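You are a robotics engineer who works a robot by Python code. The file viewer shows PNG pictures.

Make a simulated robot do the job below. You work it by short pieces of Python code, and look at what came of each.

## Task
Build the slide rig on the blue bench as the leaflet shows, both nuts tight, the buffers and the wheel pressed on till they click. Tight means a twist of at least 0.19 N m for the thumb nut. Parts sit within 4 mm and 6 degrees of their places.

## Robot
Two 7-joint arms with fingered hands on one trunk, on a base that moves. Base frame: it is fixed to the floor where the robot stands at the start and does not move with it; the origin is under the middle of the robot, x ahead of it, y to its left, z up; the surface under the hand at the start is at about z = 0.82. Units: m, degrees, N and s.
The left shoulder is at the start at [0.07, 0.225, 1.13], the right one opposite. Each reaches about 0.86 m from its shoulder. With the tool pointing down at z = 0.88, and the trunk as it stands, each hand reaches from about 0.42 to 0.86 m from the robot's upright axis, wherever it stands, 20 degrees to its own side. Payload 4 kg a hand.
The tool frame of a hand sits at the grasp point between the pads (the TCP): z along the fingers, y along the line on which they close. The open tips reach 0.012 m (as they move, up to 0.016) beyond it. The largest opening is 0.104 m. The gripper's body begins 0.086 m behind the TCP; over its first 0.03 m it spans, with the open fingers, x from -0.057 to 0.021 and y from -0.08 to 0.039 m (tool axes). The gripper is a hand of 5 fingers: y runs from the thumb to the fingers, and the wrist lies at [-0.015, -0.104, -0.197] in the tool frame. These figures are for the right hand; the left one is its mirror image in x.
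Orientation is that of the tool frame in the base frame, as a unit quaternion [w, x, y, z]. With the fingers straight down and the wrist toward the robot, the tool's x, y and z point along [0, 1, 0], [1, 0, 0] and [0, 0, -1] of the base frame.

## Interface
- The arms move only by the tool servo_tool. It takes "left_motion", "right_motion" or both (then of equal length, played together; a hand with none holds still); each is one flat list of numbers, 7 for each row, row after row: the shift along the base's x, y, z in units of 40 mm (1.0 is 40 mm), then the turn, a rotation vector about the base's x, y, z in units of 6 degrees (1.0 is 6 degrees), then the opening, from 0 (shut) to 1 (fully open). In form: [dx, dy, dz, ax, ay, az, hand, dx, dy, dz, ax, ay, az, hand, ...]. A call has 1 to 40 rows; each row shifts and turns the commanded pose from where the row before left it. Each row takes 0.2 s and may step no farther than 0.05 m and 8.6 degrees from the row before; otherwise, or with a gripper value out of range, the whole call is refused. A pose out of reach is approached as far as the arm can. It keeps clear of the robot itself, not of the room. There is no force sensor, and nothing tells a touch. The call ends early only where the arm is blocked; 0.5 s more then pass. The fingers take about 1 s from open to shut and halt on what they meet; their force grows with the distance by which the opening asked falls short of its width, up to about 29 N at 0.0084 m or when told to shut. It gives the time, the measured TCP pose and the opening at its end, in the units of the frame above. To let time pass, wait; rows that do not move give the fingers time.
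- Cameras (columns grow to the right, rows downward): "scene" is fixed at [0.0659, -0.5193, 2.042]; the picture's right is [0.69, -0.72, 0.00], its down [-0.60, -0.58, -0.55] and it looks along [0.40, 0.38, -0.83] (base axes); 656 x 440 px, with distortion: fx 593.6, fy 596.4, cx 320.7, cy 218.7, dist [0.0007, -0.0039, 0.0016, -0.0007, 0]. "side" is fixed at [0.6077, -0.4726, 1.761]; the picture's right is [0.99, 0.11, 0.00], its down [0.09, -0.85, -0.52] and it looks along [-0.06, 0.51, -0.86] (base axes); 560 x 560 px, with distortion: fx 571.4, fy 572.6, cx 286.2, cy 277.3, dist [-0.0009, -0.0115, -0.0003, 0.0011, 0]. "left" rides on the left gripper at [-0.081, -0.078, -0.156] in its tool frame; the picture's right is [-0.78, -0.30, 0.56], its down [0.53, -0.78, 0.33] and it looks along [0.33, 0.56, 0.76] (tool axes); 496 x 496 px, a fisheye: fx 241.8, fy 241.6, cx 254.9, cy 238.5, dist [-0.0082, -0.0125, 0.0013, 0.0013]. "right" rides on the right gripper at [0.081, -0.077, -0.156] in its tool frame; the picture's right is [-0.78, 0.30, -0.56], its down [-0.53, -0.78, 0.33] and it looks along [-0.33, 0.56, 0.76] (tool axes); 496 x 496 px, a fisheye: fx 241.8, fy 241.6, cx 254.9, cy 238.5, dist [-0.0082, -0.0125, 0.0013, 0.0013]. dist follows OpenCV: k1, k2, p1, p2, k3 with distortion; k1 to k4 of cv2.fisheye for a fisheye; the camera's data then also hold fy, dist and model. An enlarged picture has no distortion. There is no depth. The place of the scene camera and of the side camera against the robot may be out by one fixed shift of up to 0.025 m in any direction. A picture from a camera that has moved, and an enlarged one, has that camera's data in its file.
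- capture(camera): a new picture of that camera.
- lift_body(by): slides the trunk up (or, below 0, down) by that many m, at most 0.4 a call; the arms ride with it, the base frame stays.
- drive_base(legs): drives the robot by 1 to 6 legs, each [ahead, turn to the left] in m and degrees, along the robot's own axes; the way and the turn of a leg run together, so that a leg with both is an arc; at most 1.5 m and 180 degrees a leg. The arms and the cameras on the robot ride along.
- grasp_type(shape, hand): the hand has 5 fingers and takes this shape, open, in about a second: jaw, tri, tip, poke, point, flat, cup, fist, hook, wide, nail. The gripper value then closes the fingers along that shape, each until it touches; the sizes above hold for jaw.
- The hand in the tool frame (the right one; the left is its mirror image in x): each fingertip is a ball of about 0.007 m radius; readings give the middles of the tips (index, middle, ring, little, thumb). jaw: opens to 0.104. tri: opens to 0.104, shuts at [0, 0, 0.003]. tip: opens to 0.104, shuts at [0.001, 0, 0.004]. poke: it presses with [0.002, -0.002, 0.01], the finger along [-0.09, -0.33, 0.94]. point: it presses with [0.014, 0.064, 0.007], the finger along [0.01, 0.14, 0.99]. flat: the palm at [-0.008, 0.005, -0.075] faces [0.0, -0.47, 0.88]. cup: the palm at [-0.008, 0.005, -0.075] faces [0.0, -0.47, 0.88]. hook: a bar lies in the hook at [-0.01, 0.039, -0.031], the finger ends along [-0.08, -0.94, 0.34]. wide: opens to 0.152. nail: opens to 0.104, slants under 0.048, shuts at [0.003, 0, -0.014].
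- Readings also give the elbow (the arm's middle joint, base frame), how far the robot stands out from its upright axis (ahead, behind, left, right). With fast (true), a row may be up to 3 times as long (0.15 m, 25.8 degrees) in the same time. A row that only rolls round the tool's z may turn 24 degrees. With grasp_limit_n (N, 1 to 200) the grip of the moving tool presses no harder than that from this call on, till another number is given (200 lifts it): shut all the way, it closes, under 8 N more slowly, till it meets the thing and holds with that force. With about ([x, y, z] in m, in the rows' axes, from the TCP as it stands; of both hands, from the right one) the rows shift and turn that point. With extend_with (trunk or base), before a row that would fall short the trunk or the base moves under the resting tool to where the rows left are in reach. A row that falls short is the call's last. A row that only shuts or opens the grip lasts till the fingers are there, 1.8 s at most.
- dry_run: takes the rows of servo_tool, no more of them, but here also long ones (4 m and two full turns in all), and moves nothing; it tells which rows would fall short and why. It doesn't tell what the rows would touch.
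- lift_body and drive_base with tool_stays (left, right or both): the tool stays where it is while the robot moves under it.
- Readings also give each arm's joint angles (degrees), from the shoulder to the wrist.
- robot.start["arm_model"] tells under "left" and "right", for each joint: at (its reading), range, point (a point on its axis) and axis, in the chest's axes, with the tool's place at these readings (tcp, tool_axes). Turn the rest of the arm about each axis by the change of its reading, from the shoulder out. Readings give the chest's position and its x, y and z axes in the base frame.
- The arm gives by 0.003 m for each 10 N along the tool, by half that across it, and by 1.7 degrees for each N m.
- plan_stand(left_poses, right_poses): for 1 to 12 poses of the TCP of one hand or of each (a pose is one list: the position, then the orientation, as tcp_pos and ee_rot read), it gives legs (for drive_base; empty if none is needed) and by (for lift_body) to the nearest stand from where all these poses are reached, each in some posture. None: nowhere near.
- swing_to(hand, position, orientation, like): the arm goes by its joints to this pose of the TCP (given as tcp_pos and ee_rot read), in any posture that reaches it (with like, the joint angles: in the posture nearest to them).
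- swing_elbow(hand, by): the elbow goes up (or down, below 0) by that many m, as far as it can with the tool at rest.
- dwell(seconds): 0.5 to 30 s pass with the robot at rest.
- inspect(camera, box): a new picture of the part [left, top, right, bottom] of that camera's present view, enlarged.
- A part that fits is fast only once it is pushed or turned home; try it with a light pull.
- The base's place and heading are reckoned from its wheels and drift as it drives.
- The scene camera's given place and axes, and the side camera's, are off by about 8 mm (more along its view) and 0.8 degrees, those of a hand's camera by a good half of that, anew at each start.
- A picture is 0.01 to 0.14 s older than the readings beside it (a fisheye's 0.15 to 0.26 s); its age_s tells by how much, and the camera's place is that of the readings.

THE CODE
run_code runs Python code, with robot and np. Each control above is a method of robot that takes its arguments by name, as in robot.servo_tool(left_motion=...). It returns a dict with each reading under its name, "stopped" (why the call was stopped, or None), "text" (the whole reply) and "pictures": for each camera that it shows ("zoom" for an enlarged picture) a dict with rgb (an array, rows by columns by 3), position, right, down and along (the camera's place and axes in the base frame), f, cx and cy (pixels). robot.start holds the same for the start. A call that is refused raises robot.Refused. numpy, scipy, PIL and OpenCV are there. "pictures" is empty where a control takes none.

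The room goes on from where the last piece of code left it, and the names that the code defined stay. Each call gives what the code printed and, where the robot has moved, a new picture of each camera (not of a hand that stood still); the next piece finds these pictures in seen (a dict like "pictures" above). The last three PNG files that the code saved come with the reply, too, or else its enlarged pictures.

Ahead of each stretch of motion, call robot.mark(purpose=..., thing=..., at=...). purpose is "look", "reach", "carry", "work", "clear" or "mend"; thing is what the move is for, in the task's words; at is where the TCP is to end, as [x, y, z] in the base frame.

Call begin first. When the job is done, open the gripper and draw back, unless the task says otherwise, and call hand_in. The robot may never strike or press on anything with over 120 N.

Request:
begin()

```text
The code runs in /workdir/runs/start0.
time: 0.0
left_tcp_pos: [0.5319, 0.1626, 1.1261]
left_ee_rot: [0.0, 0.707, 0.708, 0.0]
left_grip_width: 0.1037
left_shape: jaw
left_fingertips: [[-0.0061, 0.0587, 0.0032], [0.0109, 0.0587, 0.0039], [0.0282, 0.0598, 0.0001], [0.0432, 0.0563, -0.0198], [-0.0001, -0.059, 0.002]]
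left_joint angles: [84.1, 33.5, -44.2, 107.9, 59.5, -115.2, 53.0]
left_elbow: [0.354, 0.3945, 1.1174]
right_tcp_pos: [0.468, -0.2205, 1.1094]
right_ee_rot: [0.0, 0.707, 0.707, 0.001]
right_grip_width: 0.1038
right_shape: jaw
right_fingertips: [[0.0063, 0.0582, 0.0032], [-0.0104, 0.0591, 0.0037], [-0.0277, 0.0588, -0.0001], [-0.0425, 0.0572, -0.0189], [-0.0002, -0.0595, 0.0019]]
right_joint angles: [84.6, 51.4, -45.8, 122.6, 72.6, -110.0, 58.1]
right_elbow: [0.2865, -0.4735, 1.1217]
trunk travel left (down, up): [-0.625, 0.315]
robot x, y, heading: [-0.0015, -0.0027, 0.3]
stands out: [0.608, 0.27, 0.474, 0.552]
chest position: [0.0013, 0.0006, 1.1296]
chest axes: [[1.0, 0.0, -0.0002], [0.0, 1.0, 0.0], [0.0002, 0.0, 1.0]]
at 0 s; pictures: scene, right, left, side
```

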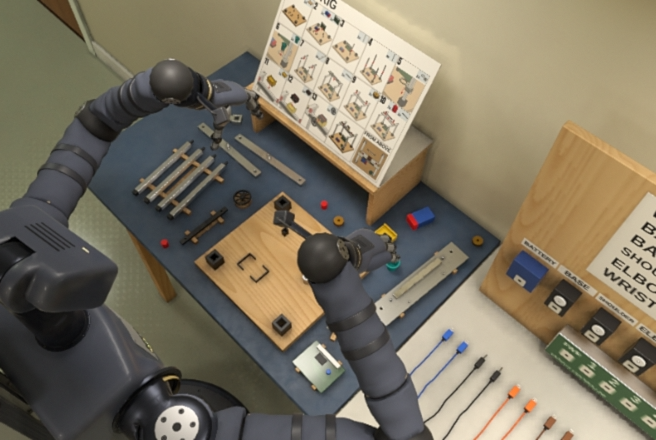

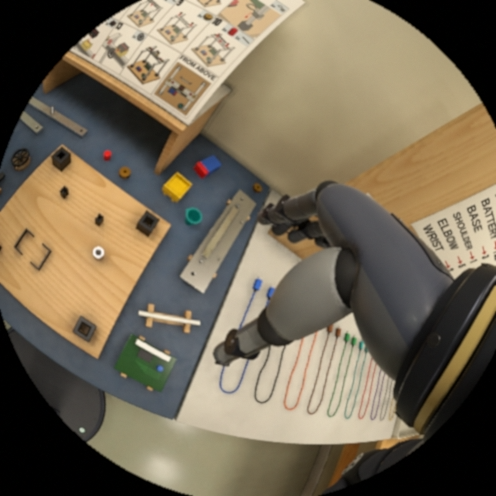

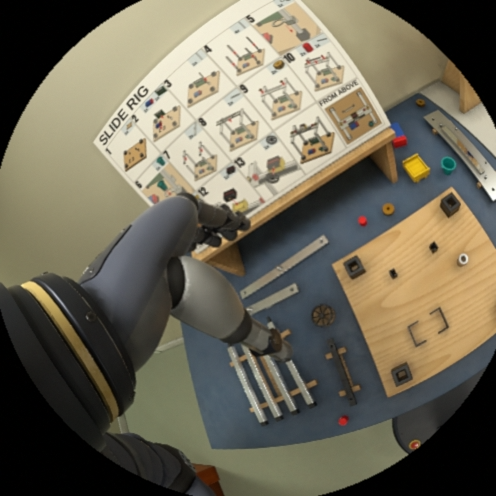

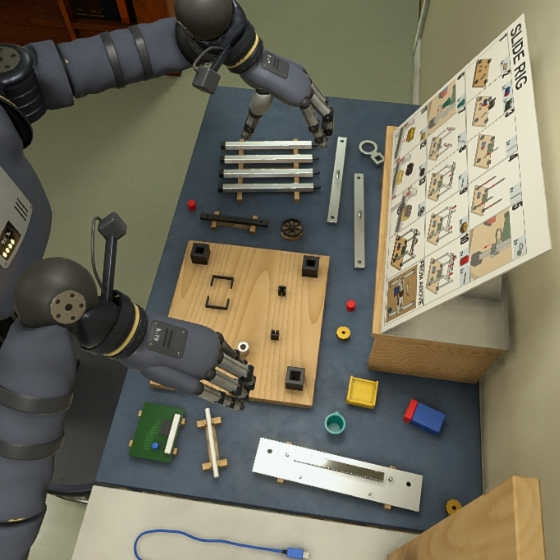

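```python
from PIL import Image
import cv2, os
print(robot.start.keys())
print(robot.start['arm_model'])
print({k:(v if k!='rgb' else v.shape) for k,v in robot.start['pictures']['left'].items()})
r=robot.inspect(camera='left', box=[85,0,405,260])
print(r['text'])
print({k:(v if k!='rgb' else v.shape) for k,v in r['pictures']['zoom'].items()})
r=robot.inspect(camera='scene', box=[240,0,450,200])
r=robot.inspect(camera='side', box=[370,10,560,340])
```

```text
dict_keys(['stopped', 'text', 'time', 'left_tcp_pos', 'left_ee_rot', 'left_grip_width', 'left_shape', 'left_fingertips', 'left_joint angles', 'left_elbow', 'right_tcp_pos', 'right_ee_rot', 'right_grip_width', 'right_shape', 'right_fingertips', 'right_joint angles', 'right_elbow', 'trunk travel left (down, up)', 'robot x, y, heading', 'stands out', 'chest position', 'chest axes', 'pictures', 'arm_model'])
{'left': {'at': [84.12, 33.5, -44.2, 107.91, 59.54, -115.17, 53.01], 'range': [[-66.0, 170.0], [-23.0, 147.0], [-147.0, 147.0], [2.0, 144.0], [-164.0, 164.0], [-115.0, 115.0], [-172.0, 172.0]], 'point': [[0.0698, 0.155, 0.0001], [0.0698, 0.225, 0.0001], [0.1519, 0.2797, -0.0084], [0.3526, 0.3955, -0.0146], [0.389, 0.3308, 0.0541], [0.4267, 0.1784, 0.1948], [0.4598, 0.1784, 0.1509]], 'axis': [[0.0, -1.0, 0.0], [0.1022, 0.0, 0.9948], [-0.8295, -0.5519, 0.0852], [0.3224, -0.5979, -0.7339], [-0.1789, 0.7229, -0.6674], [-0.6378, -0.6017, -0.4808], [-0.602, 0.0, 0.7985]], 'slides': [False, False, False, False, False, False, False], 'tcp': [0.5312, 0.1634, -0.0024], 'tool_axes': [[0.0, 1.0, 0.0], [1.0, 0.0, 0.0002], [0.0002, 0.0, -1.0]]}, 'right': {'at': [84.64, 51.43, -45.85, 122.56, 72.64, -109.97, 58.12], 'range': [[-66.0, 170.0], [-23.0, 147.0], [-147.0, 147.0], [2.0, 144.0], [-164.0, 164.0], [-115.0, 115.0], [-172.0,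 172.0]], 'point': [[0.0698, -0.155, 0.0001], [0.0698, -0.225, 0.0001], [0.1312, -0.3024, -0.0057], [0.2871, -0.474, -0.0063], [0.3233, -0.4033, 0.0564], [0.3636, -0.2351, 0.1769], [0.3967, -0.2351, 0.1329]], 'axis': [[0.0, -1.0, 0.0], [-0.0933, 0.0, -0.9956], [0.6207, -0.7819, -0.0581], [-0.4753, -0.4342, 0.7652], [0.1915, 0.7978, 0.5717], [0.6778, -0.5287, 0.5109], [0.6018, -0.0002, -0.7987]], 'slides': [False, False, False, False, False, False, False], 'tcp': [0.4681, -0.2201, -0.0204], 'tool_axes': [[0.0007, 1.0, 0.0002], [1.0, -0.0007, 0.0], [0.0, 0.0002, -1.0]]}}
{'position': array([0.4542, 0.0826, 1.2841]), 'right': array([-0.296 , -0.7765, -0.5562]), 'down': array([-0.7768,  0.5346, -0.3329]), 'along': array([ 0.5558,  0.3334, -0.7615]), 'f': 241.8, 'cx': 254.9, 'cy': 238.5, 'fy': 241.6, 'dist': array([-0.0082, -0.0125,  0.0013,  0.0013]), 'model': 'fisheye', 'age_s': 0.19, 'rgb': (496, 496, 3)}
0.48 times; it has an f, cx and cy of its own
{'position': array([0.4542, 0.0826, 1.2841]), 'right': array([-0.296 , -0.7765, -0.5562]), 'down': array([-0.7768,  0.5346, -0.3329]), 'along': array([ 0.5558,  0.3334, -0.7615]), 'f': 115.6, 'cx': 247.8, 'cy': 247.8, 'age_s': 0.19, 'rgb': (496, 496, 3)}
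at 0 s; pictures: 002_zoom.png, 003_zoom.png, 004_zoom.png
```

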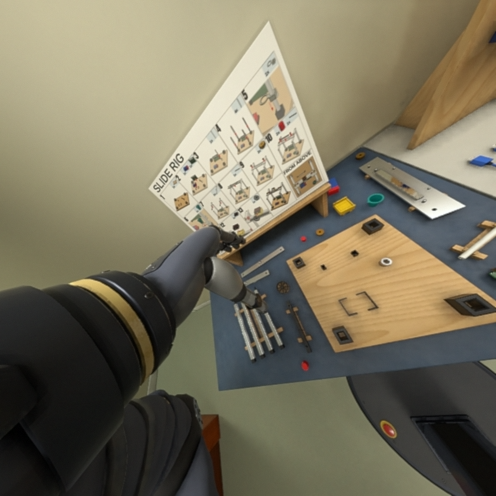

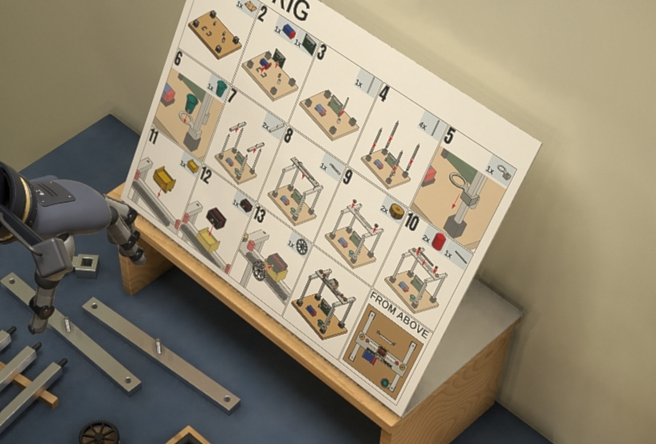

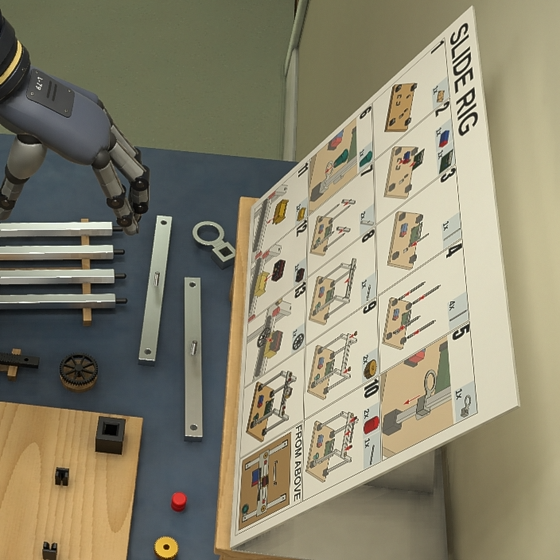

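```python
def zoom(cam, box):
    r=robot.inspect(camera=cam, box=[float(b) for b in box])
    return r['pictures']['zoom']
def zc(cam,cx,cy,w,h=None):
    if h is None: h=w
    return zoom(cam,[cx-w/2,cy-h/2,cx+w/2,cy+h/2])
z=zc('left',140,150,70); print({k:(v if k!='rgb' else v.shape) for k,v in z.items()})
z=zc('left',195,100,70)
z=zc('left',260,45,70)
```

```text
{'position': array([0.4542, 0.0826, 1.2841]), 'right': array([-0.296 , -0.7765, -0.5562]), 'down': array([-0.7768,  0.5346, -0.3329]), 'along': array([ 0.5558,  0.3334, -0.7615]), 'f': 1069.2, 'cx': 869.6, 'cy': 731.5, 'age_s': 0.19, 'rgb': (496, 496, 3)}
at 0 s; pictures: 005_zoom.png, 006_zoom.png, 007_zoom.png
```

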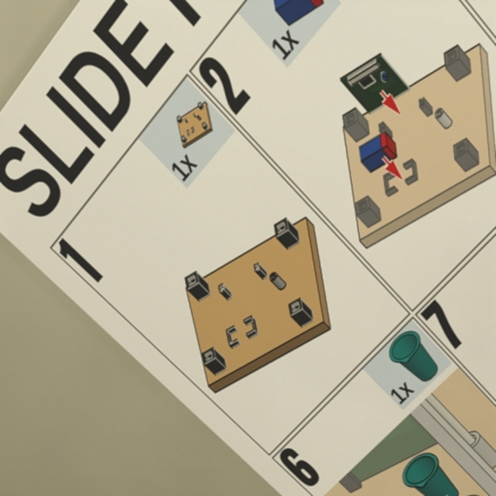

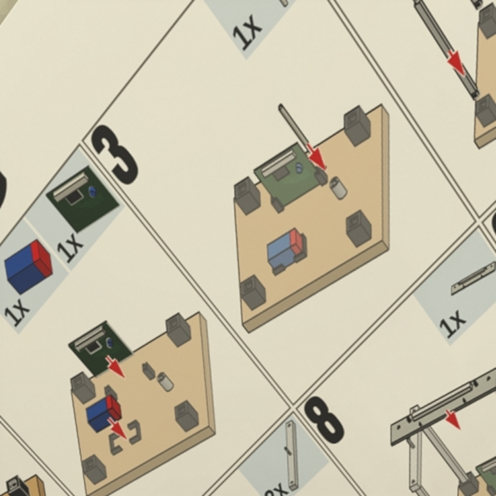

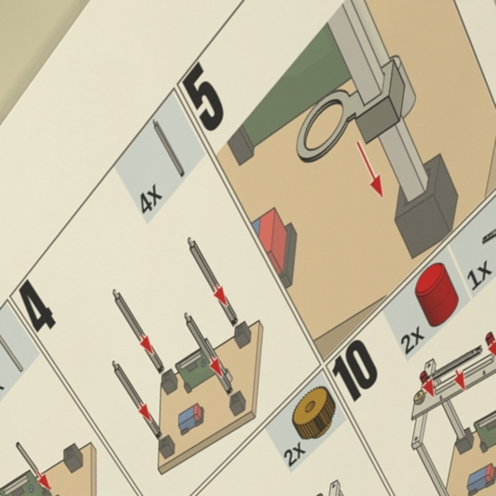

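```python
def ray(p,u,v):
    f=p['f']; fy=p.get('fy',f)
    if 'dist' in p:
        K=np.array([[f,0,p['cx']],[0,fy,p['cy']],[0,0,1.]])
        pts=np.array([[[u,v]]],float)
        if p.get('model')=='fisheye': n=cv2.fisheye.undistortPoints(pts,K,np.array(p['dist']))[0,0]
        else: n=cv2.undistortPoints(pts,K,np.array(p['dist']))[0,0]
    else: n=[(u-p['cx'])/f,(v-p['cy'])/fy]
    d=np.array(p['right'])*n[0]+np.array(p['down'])*n[1]+np.array(p['along'])
    return np.array(p['position'],float), d/np.linalg.norm(d)
def proj(p,X):
    X=np.asarray(X,float); sh=X.shape[:-1]; X=X.reshape(-1,3)
    R=np.array([p['right'],p['down'],p['along']]); c=(X-p['position'])@R.T
    f=p['f']; fy=p.get('fy',f)
    x=c[:,0]/c[:,2]; y=c[:,1]/c[:,2]
    if 'dist' in p:
        k=p['dist']
        if p.get('model')=='fisheye':
            rr=np.hypot(c[:,0],c[:,1])+1e-12; th=np.arctan2(rr,c[:,2]); td=th*(1+k[0]*th**2+k[1]*th**4+k[2]*th**6+k[3]*th**8)
            x=c[:,0]/rr*td; y=c[:,1]/rr*td
        else:
            r2=x*x+y*y; g=1+k[0]*r2+k[1]*r2**2+k[4]*r2**3
            x,y=x*g+2*k[2]*x*y+k[3]*(r2+2*x*x), y*g+k[2]*(r2+2*y*y)+2*k[3]*x*y
    return np.stack([f*x+p['cx'],fy*y+p['cy']],-1).reshape(sh+(2,))
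def tri(obs):
    A=np.zeros((3,3));b=np.zeros(3);rs=[ray(*o) for o in obs]
    for o,d in rs:
        M=np.eye(3)-np.outer(d,d);A+=M;b+=M@o
    X=np.linalg.solve(A,b)
    return X,[float(np.linalg.norm(np.cross(X-o,d))) for o,d in rs]
def onz(p,u,v,z):
    o,d=ray(p,u,v); return o+d*(z-o[2])/d[2]
S0=robot.start['pictures']
np.set_printoptions(precision=4,suppress=True,linewidth=160)
TL=tri([(S0['side'],524,15),(S0['left'],93,142)]);TR=tri([(S0['side'],549,254),(S0['scene'],439,64),(S0['right'],304,3)])
BR=tri([(S0['side'],383,333),(S0['scene'],378,186),(S0['left'],390,127),(S0['right'],187,124)])
print(TL,TR,BR)
def rect(cam,P,O,U,V,w,h,ntx,nty,ppm):
    # P: plain picture data of cam; plane O+U*u+V*v
    W=int(w*ppm);H=int(h*ppm);out=np.zeros((H,W,3),np.uint8)
    for i in range(ntx):
        for j in range(nty):
            x0,x1=i*W//ntx,(i+1)*W//ntx;y0,y1=j*H//nty,(j+1)*H//nty
            uu,vv=np.meshgrid(np.arange(x0,x1)/ppm,np.arange(y0,y1)/ppm)
            X=O+uu[...,None]*U+vv[...,None]*V
            q=proj(P,X).reshape(-1,2); Hh,Ww=P['rgb'].shape[:2]
            lo=np.clip(q.min(0)-1,0,[Ww-4,Hh-4]);hi=np.clip(q.max(0)+1,lo+3,[Ww,Hh])
            try: z=zoom(cam,[lo[0],lo[1],hi[0],hi[1]])
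            except Exception as e: print(e);continue
            m=proj(z,X).astype(np.float32)
            out[y0:y1,x0:x1]=cv2.remap(z['rgb'],m[...,0],m[...,1],cv2.INTER_CUBIC)
    return out
U=TR[0]-TL[0];w=np.linalg.norm(U);U/=w;V=BR[0]-TR[0];V-=U*(V@U);h=np.linalg.norm(V);V/=h
print(w,h,U,V)
LF=rect('left',S0['left'],TL[0],U,V,w,h,7,5,5000)
print(LF.shape)
Image.fromarray(LF).resize((1400,int(1400*h/w)),Image.LANCZOS).save('leaf.png')
```

```text
(array([0.8705, 0.329 , 1.242 ]), [0.005210753904498994, 0.005210753904499204]) (array([ 0.8573, -0.0826,  1.247 ]), [0.018711700786185694, 0.01030185503081333, 0.008544859244877863]) (array([ 0.7122, -0.0751,  0.9844]), [0.012711101984436446, 0.011700570341191732, 0.007648538668291669, 0.007837442867199717])
0.41179101024120107 0.30012119200641485 [-0.0321 -0.9994  0.0121] [-0.4842  0.005  -0.8749]
(1500, 2058, 3)
at 0 s; pictures: leaf.png
```

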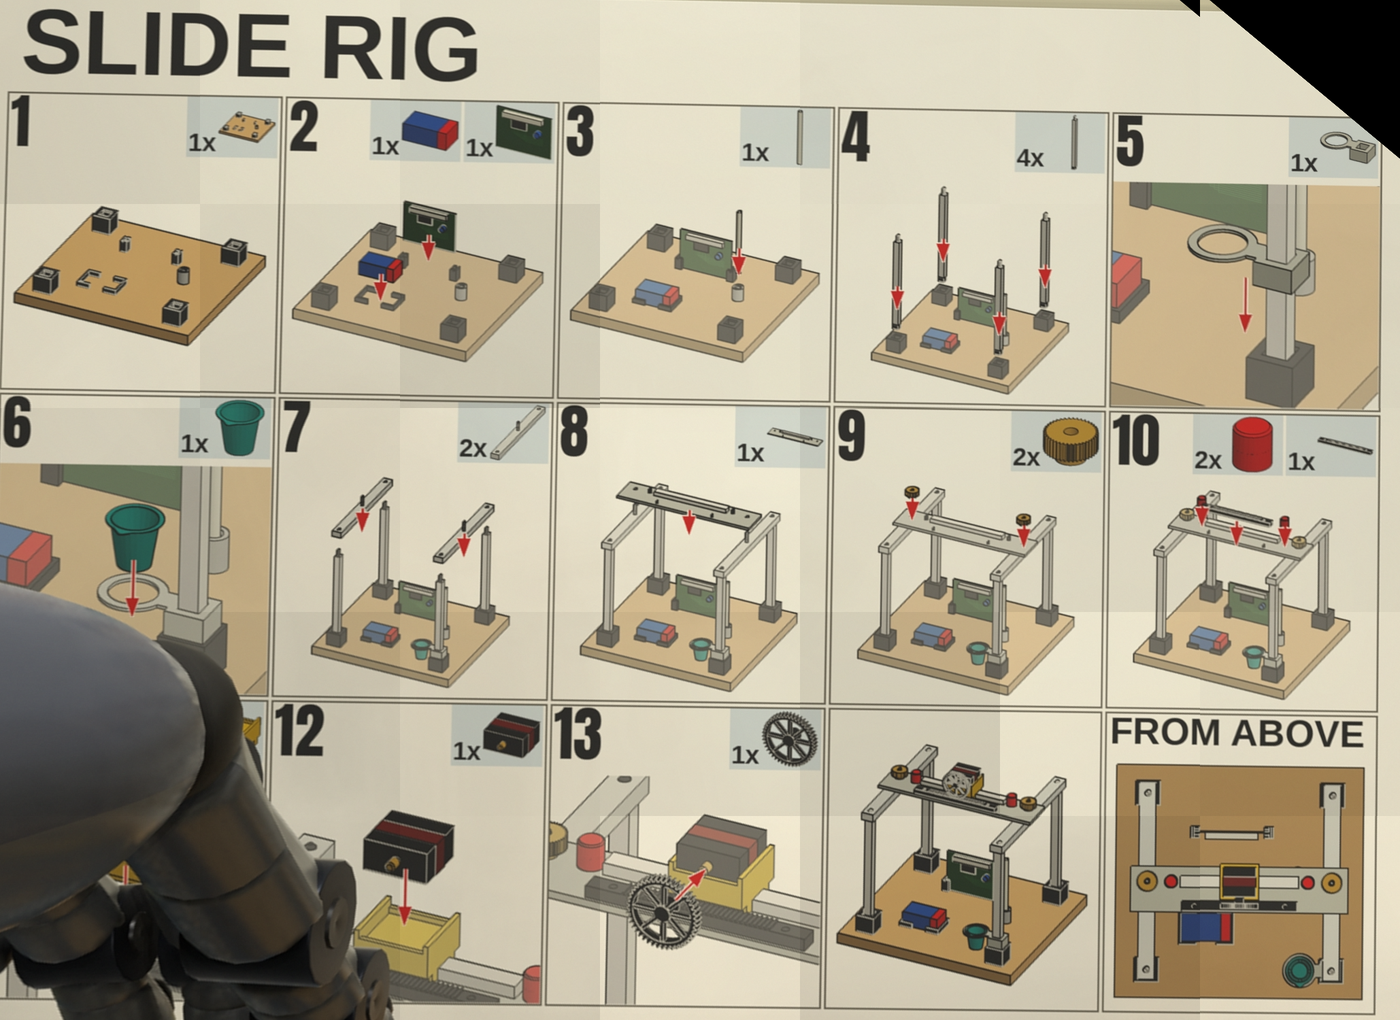

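```python
O=TL[0]
a=rect('scene',S0['scene'],O+V*0.19-U*0.01,U,V,0.26,0.12,6,3,5000)
Image.fromarray(a).save('a.png')
a=rect('left',S0['left'],O+V*0.20+U*0.235,U,V,0.18,0.105,5,3,8000)
Image.fromarray(a).save('b.png')
a=rect('left',S0['left'],O+V*0.115+U*0.08,U,V,0.33,0.095,9,3,5500)
Image.fromarray(a).save('c.png')
```

```text
at 0 s; pictures: a.png, b.png, c.png
```

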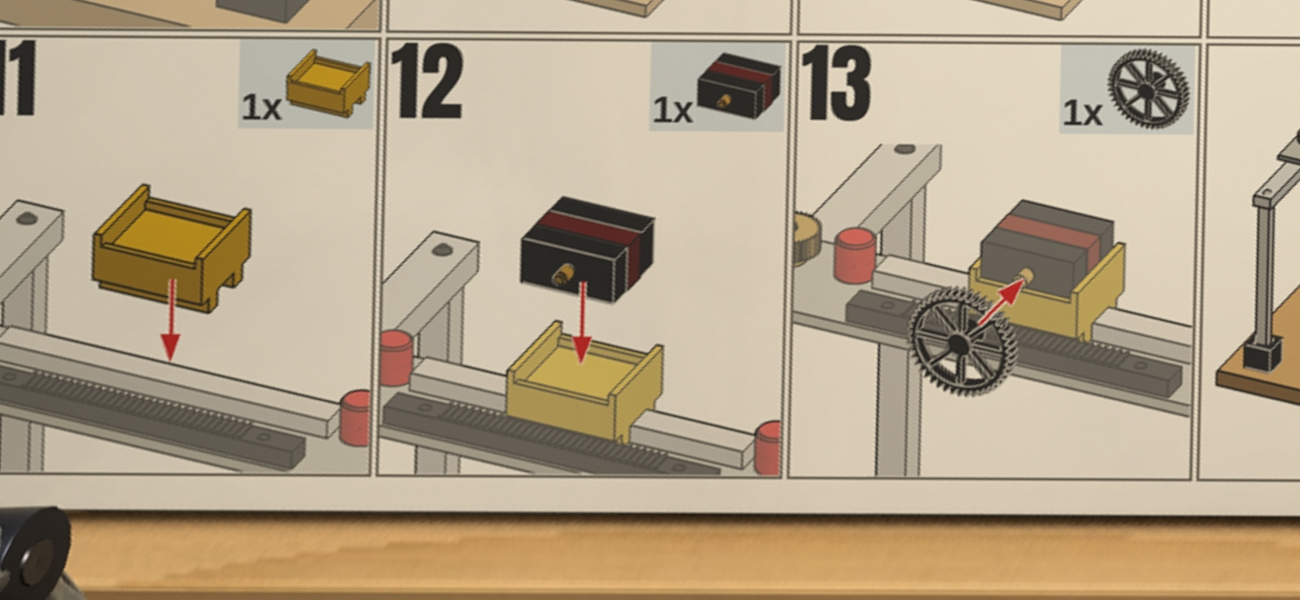

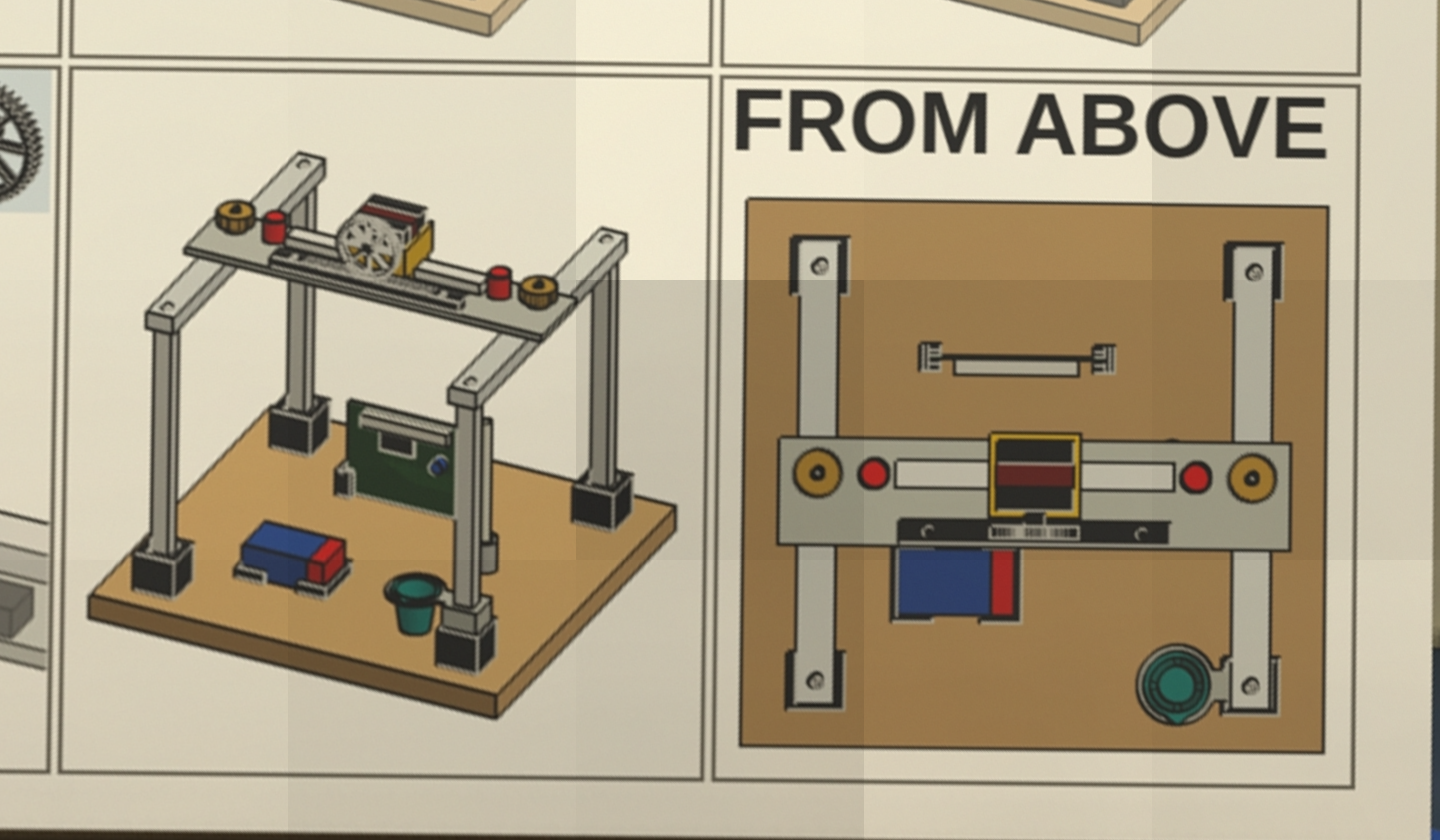

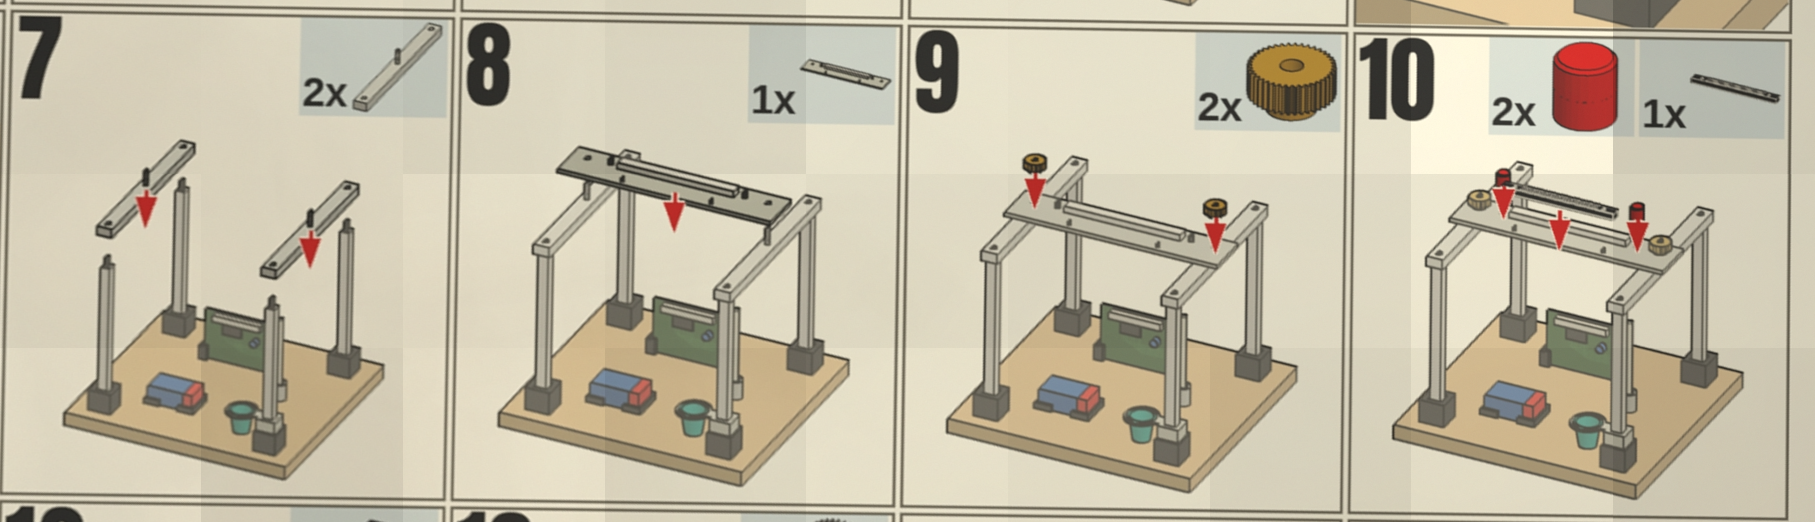

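```python
a=rect('left',S0['left'],O+V*0.025+U*0.0,U,V,0.25,0.095,7,3,7000)
Image.fromarray(a).save('a.png')
a=rect('left',S0['left'],O+V*0.025+U*0.24,U,V,0.17,0.1,6,3,8000)
Image.fromarray(a).save('b.png')
# top view of the bench from the side camera
a=rect('side',S0['side'],np.array([0.90,0.42,0.825]),np.array([0,-1.,0]),np.array([-1.,0,0]),0.82,0.68,7,6,2000)
Image.fromarray(a).save('c.png')
```

```text
at 0 s; pictures: a.png, b.png, c.png
```

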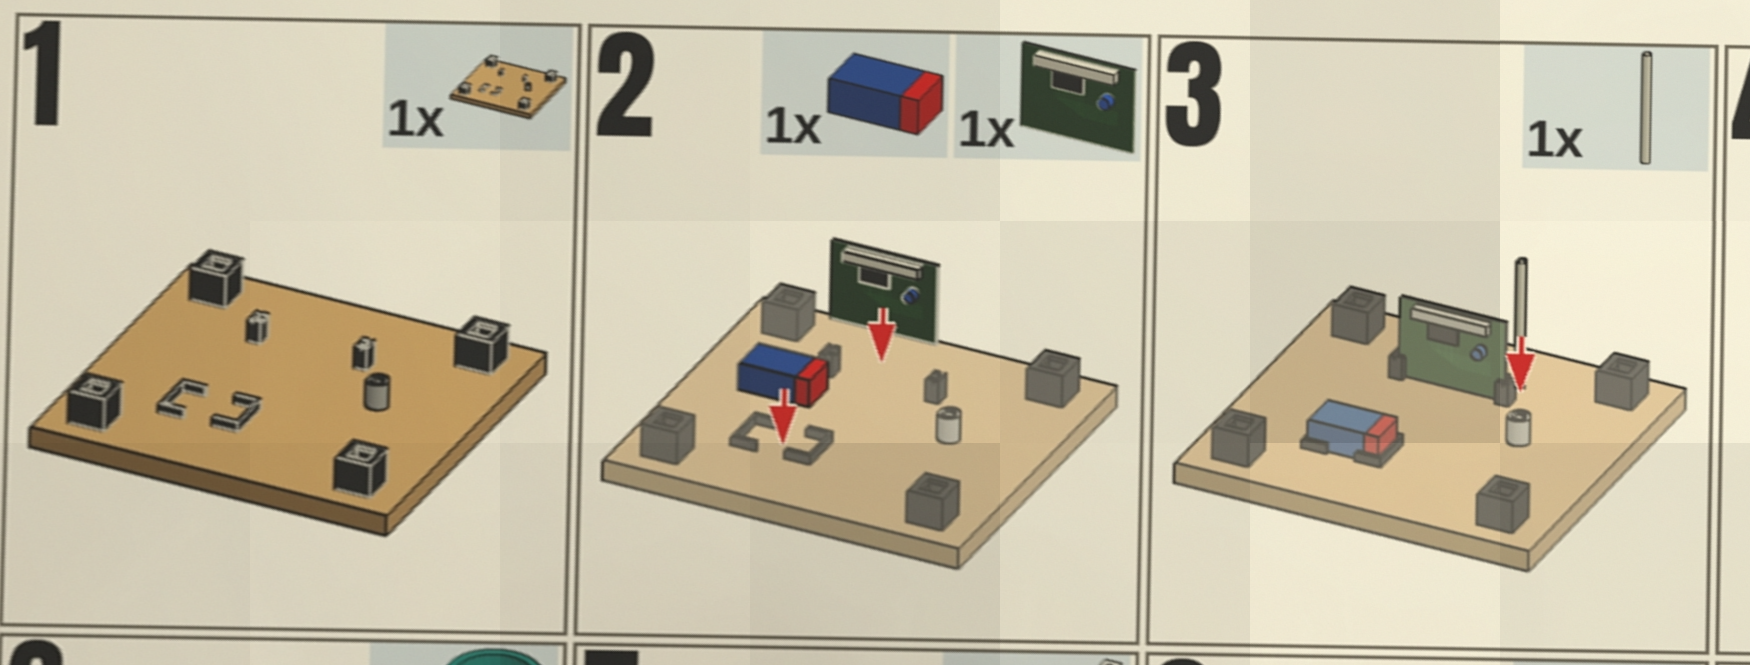

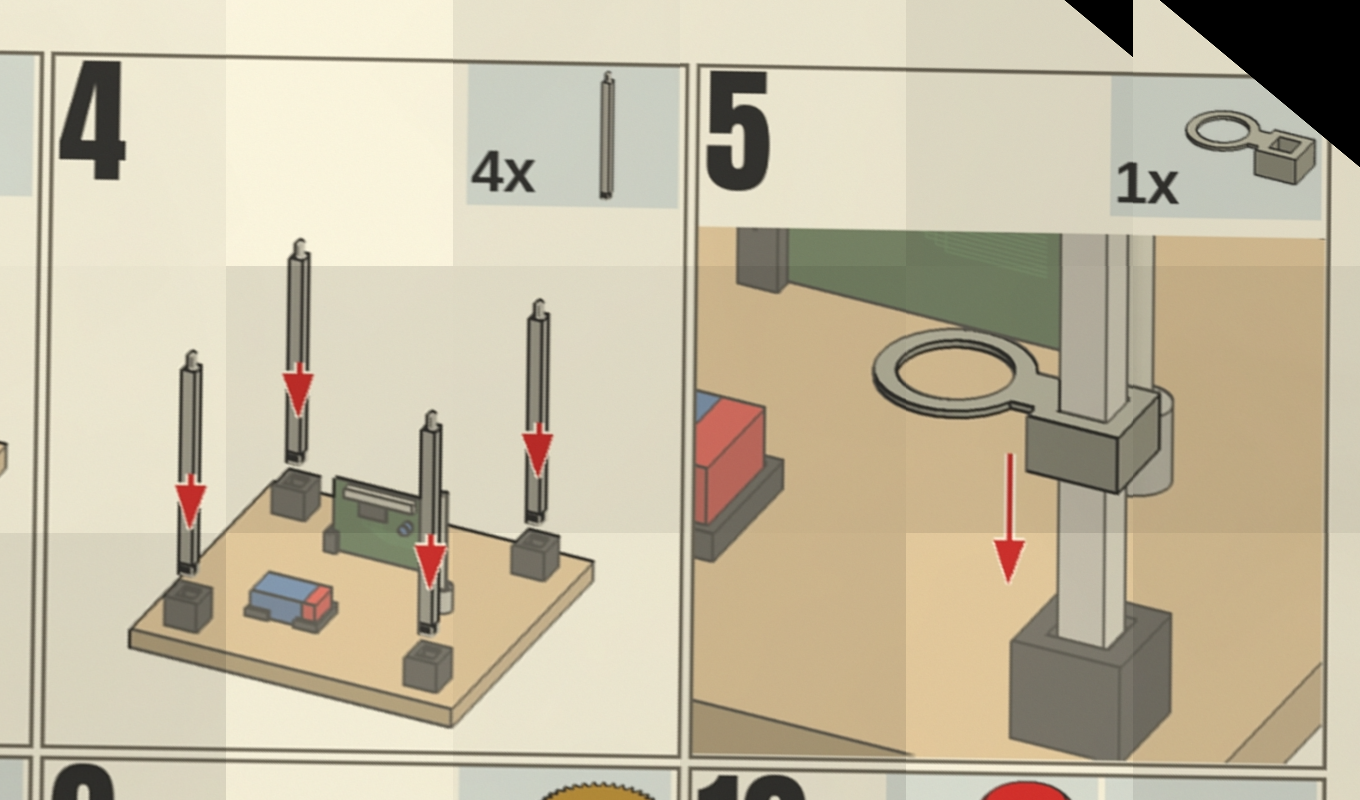

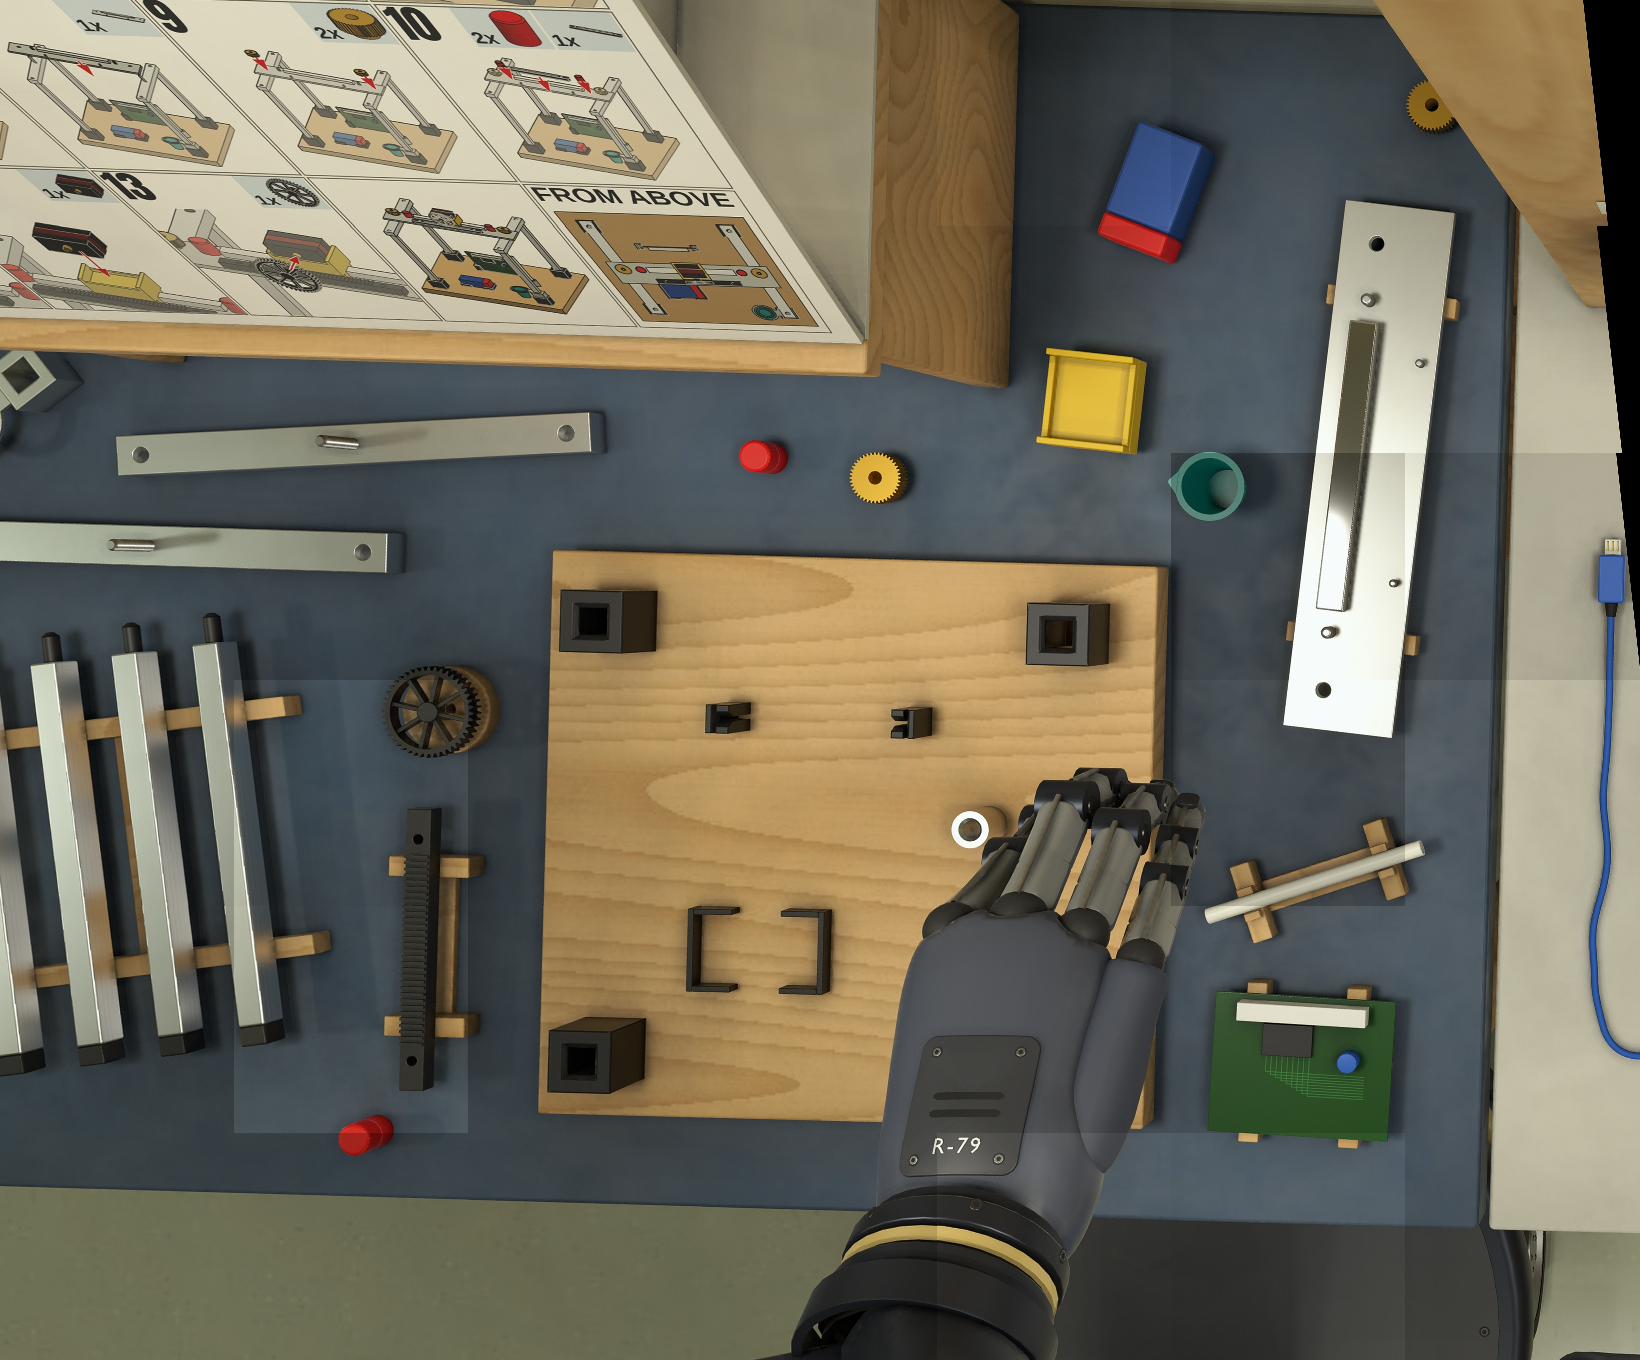

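```python
a=rect('scene',S0['scene'],np.array([0.92,0.60,0.825]),np.array([0,-1.,0]),np.array([-1.,0,0]),1.0,0.68,7,6,1600)
Image.fromarray(a).save('a.png')
a=rect('side',S0['side'],np.array([0.80,0.65,0.825]),np.array([0,-1.,0]),np.array([-1.,0,0]),0.5,0.55,5,5,2000)
Image.fromarray(a).save('b.png')
a=rect('left',S0['left'],np.array([0.92,0.60,0.825]),np.array([0,-1.,0]),np.array([-1.,0,0]),1.0,0.68,7,6,1600)
Image.fromarray(a).save('c.png')
```

```text
at 0 s; pictures: a.png, b.png, c.png
```

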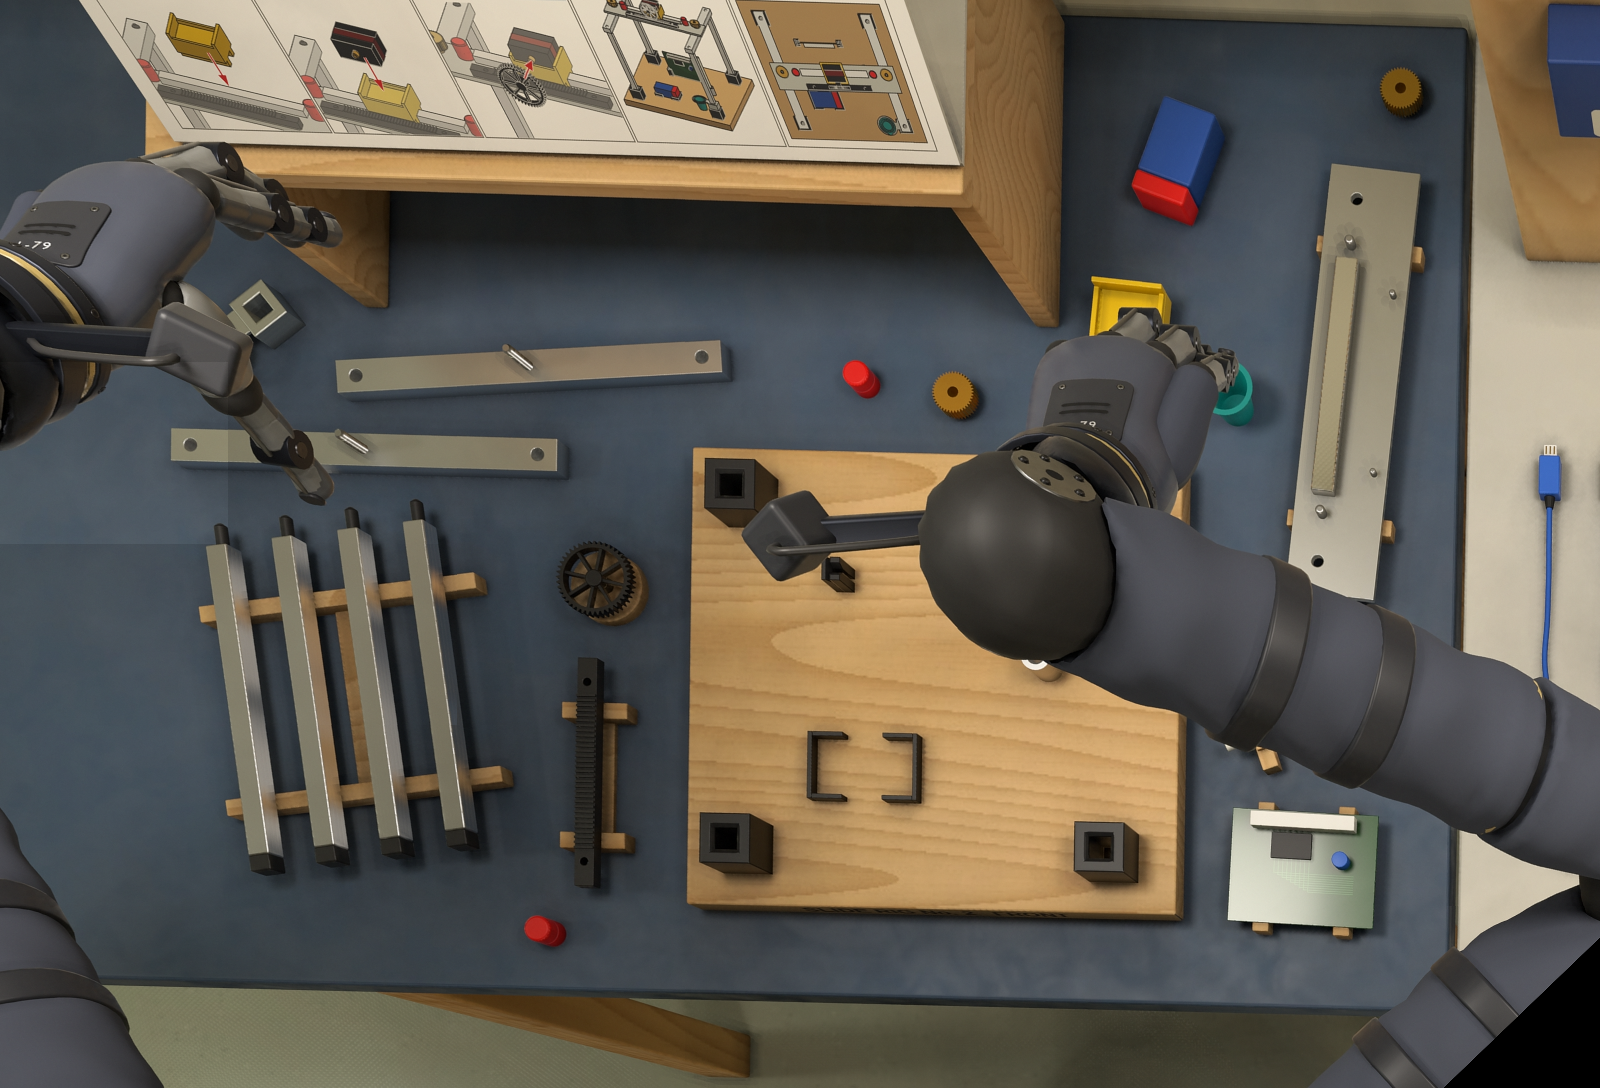

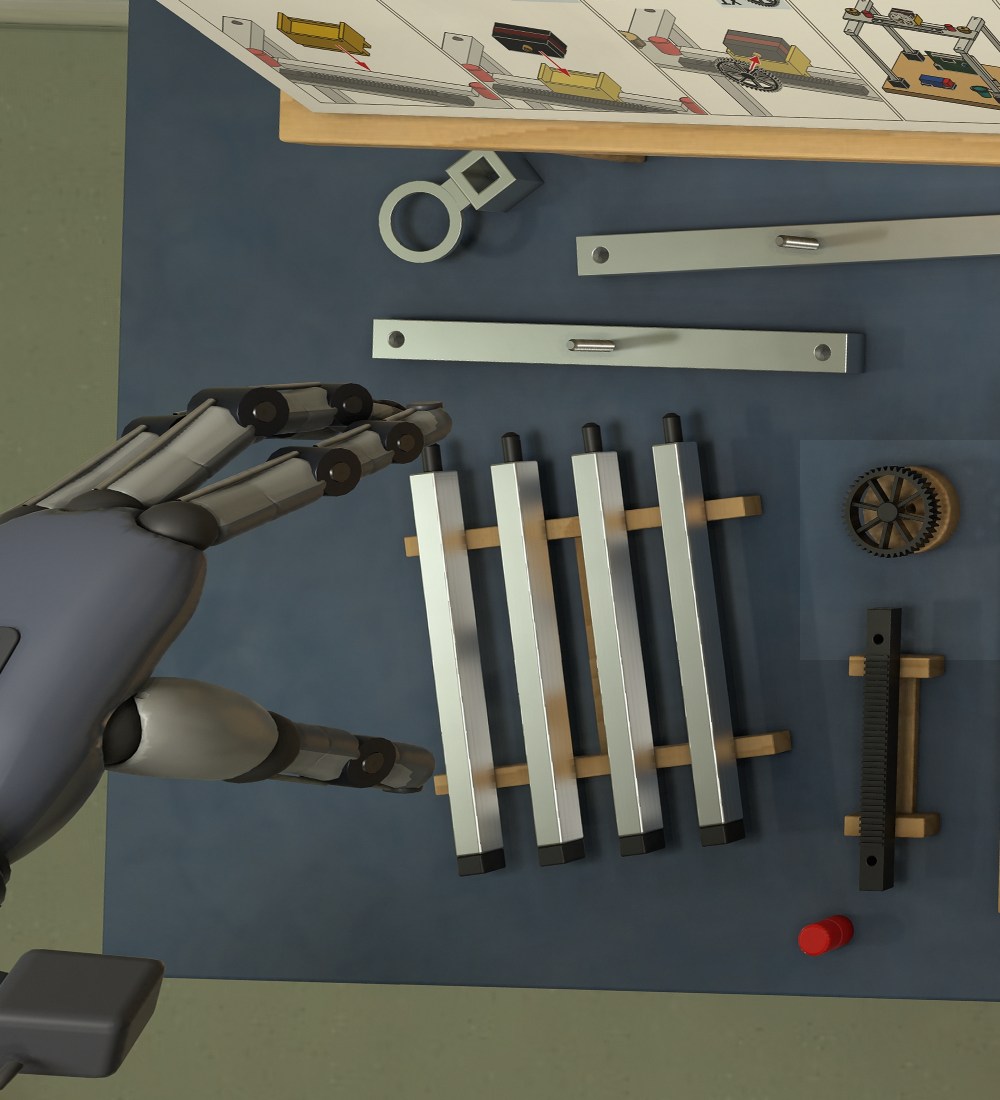

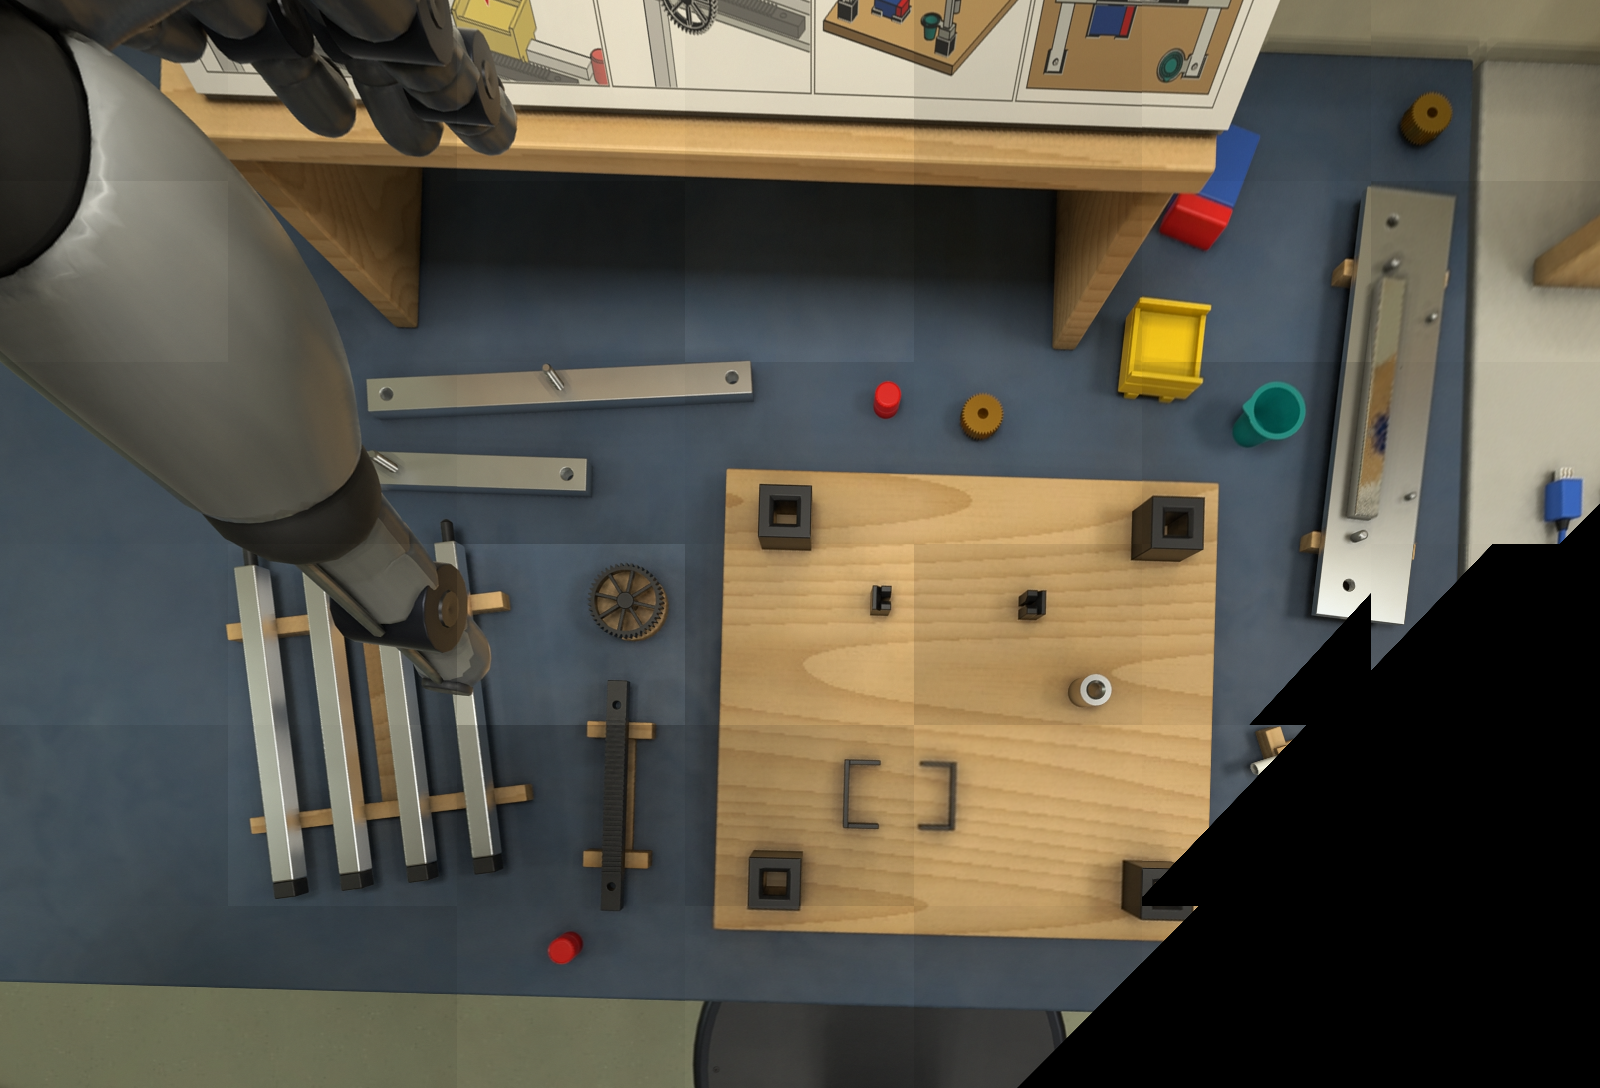

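```python
a=rect('right',S0['right'],np.array([0.95,0.45,0.825]),np.array([0,-1.,0]),np.array([-1.,0,0]),0.9,0.70,7,6,1600)
Image.fromarray(a).save('a.png')
Image.fromarray(zoom('side',[360,240,540,420])['rgb']).save('b.png')
z=zoom('right',[20,40,200,180])['rgb']
Image.fromarray((255*(z/255.)**0.5).astype(np.uint8)).resize((992,992)).save('c.png')
```

```text
at 0 s; pictures: a.png, b.png, c.png
```

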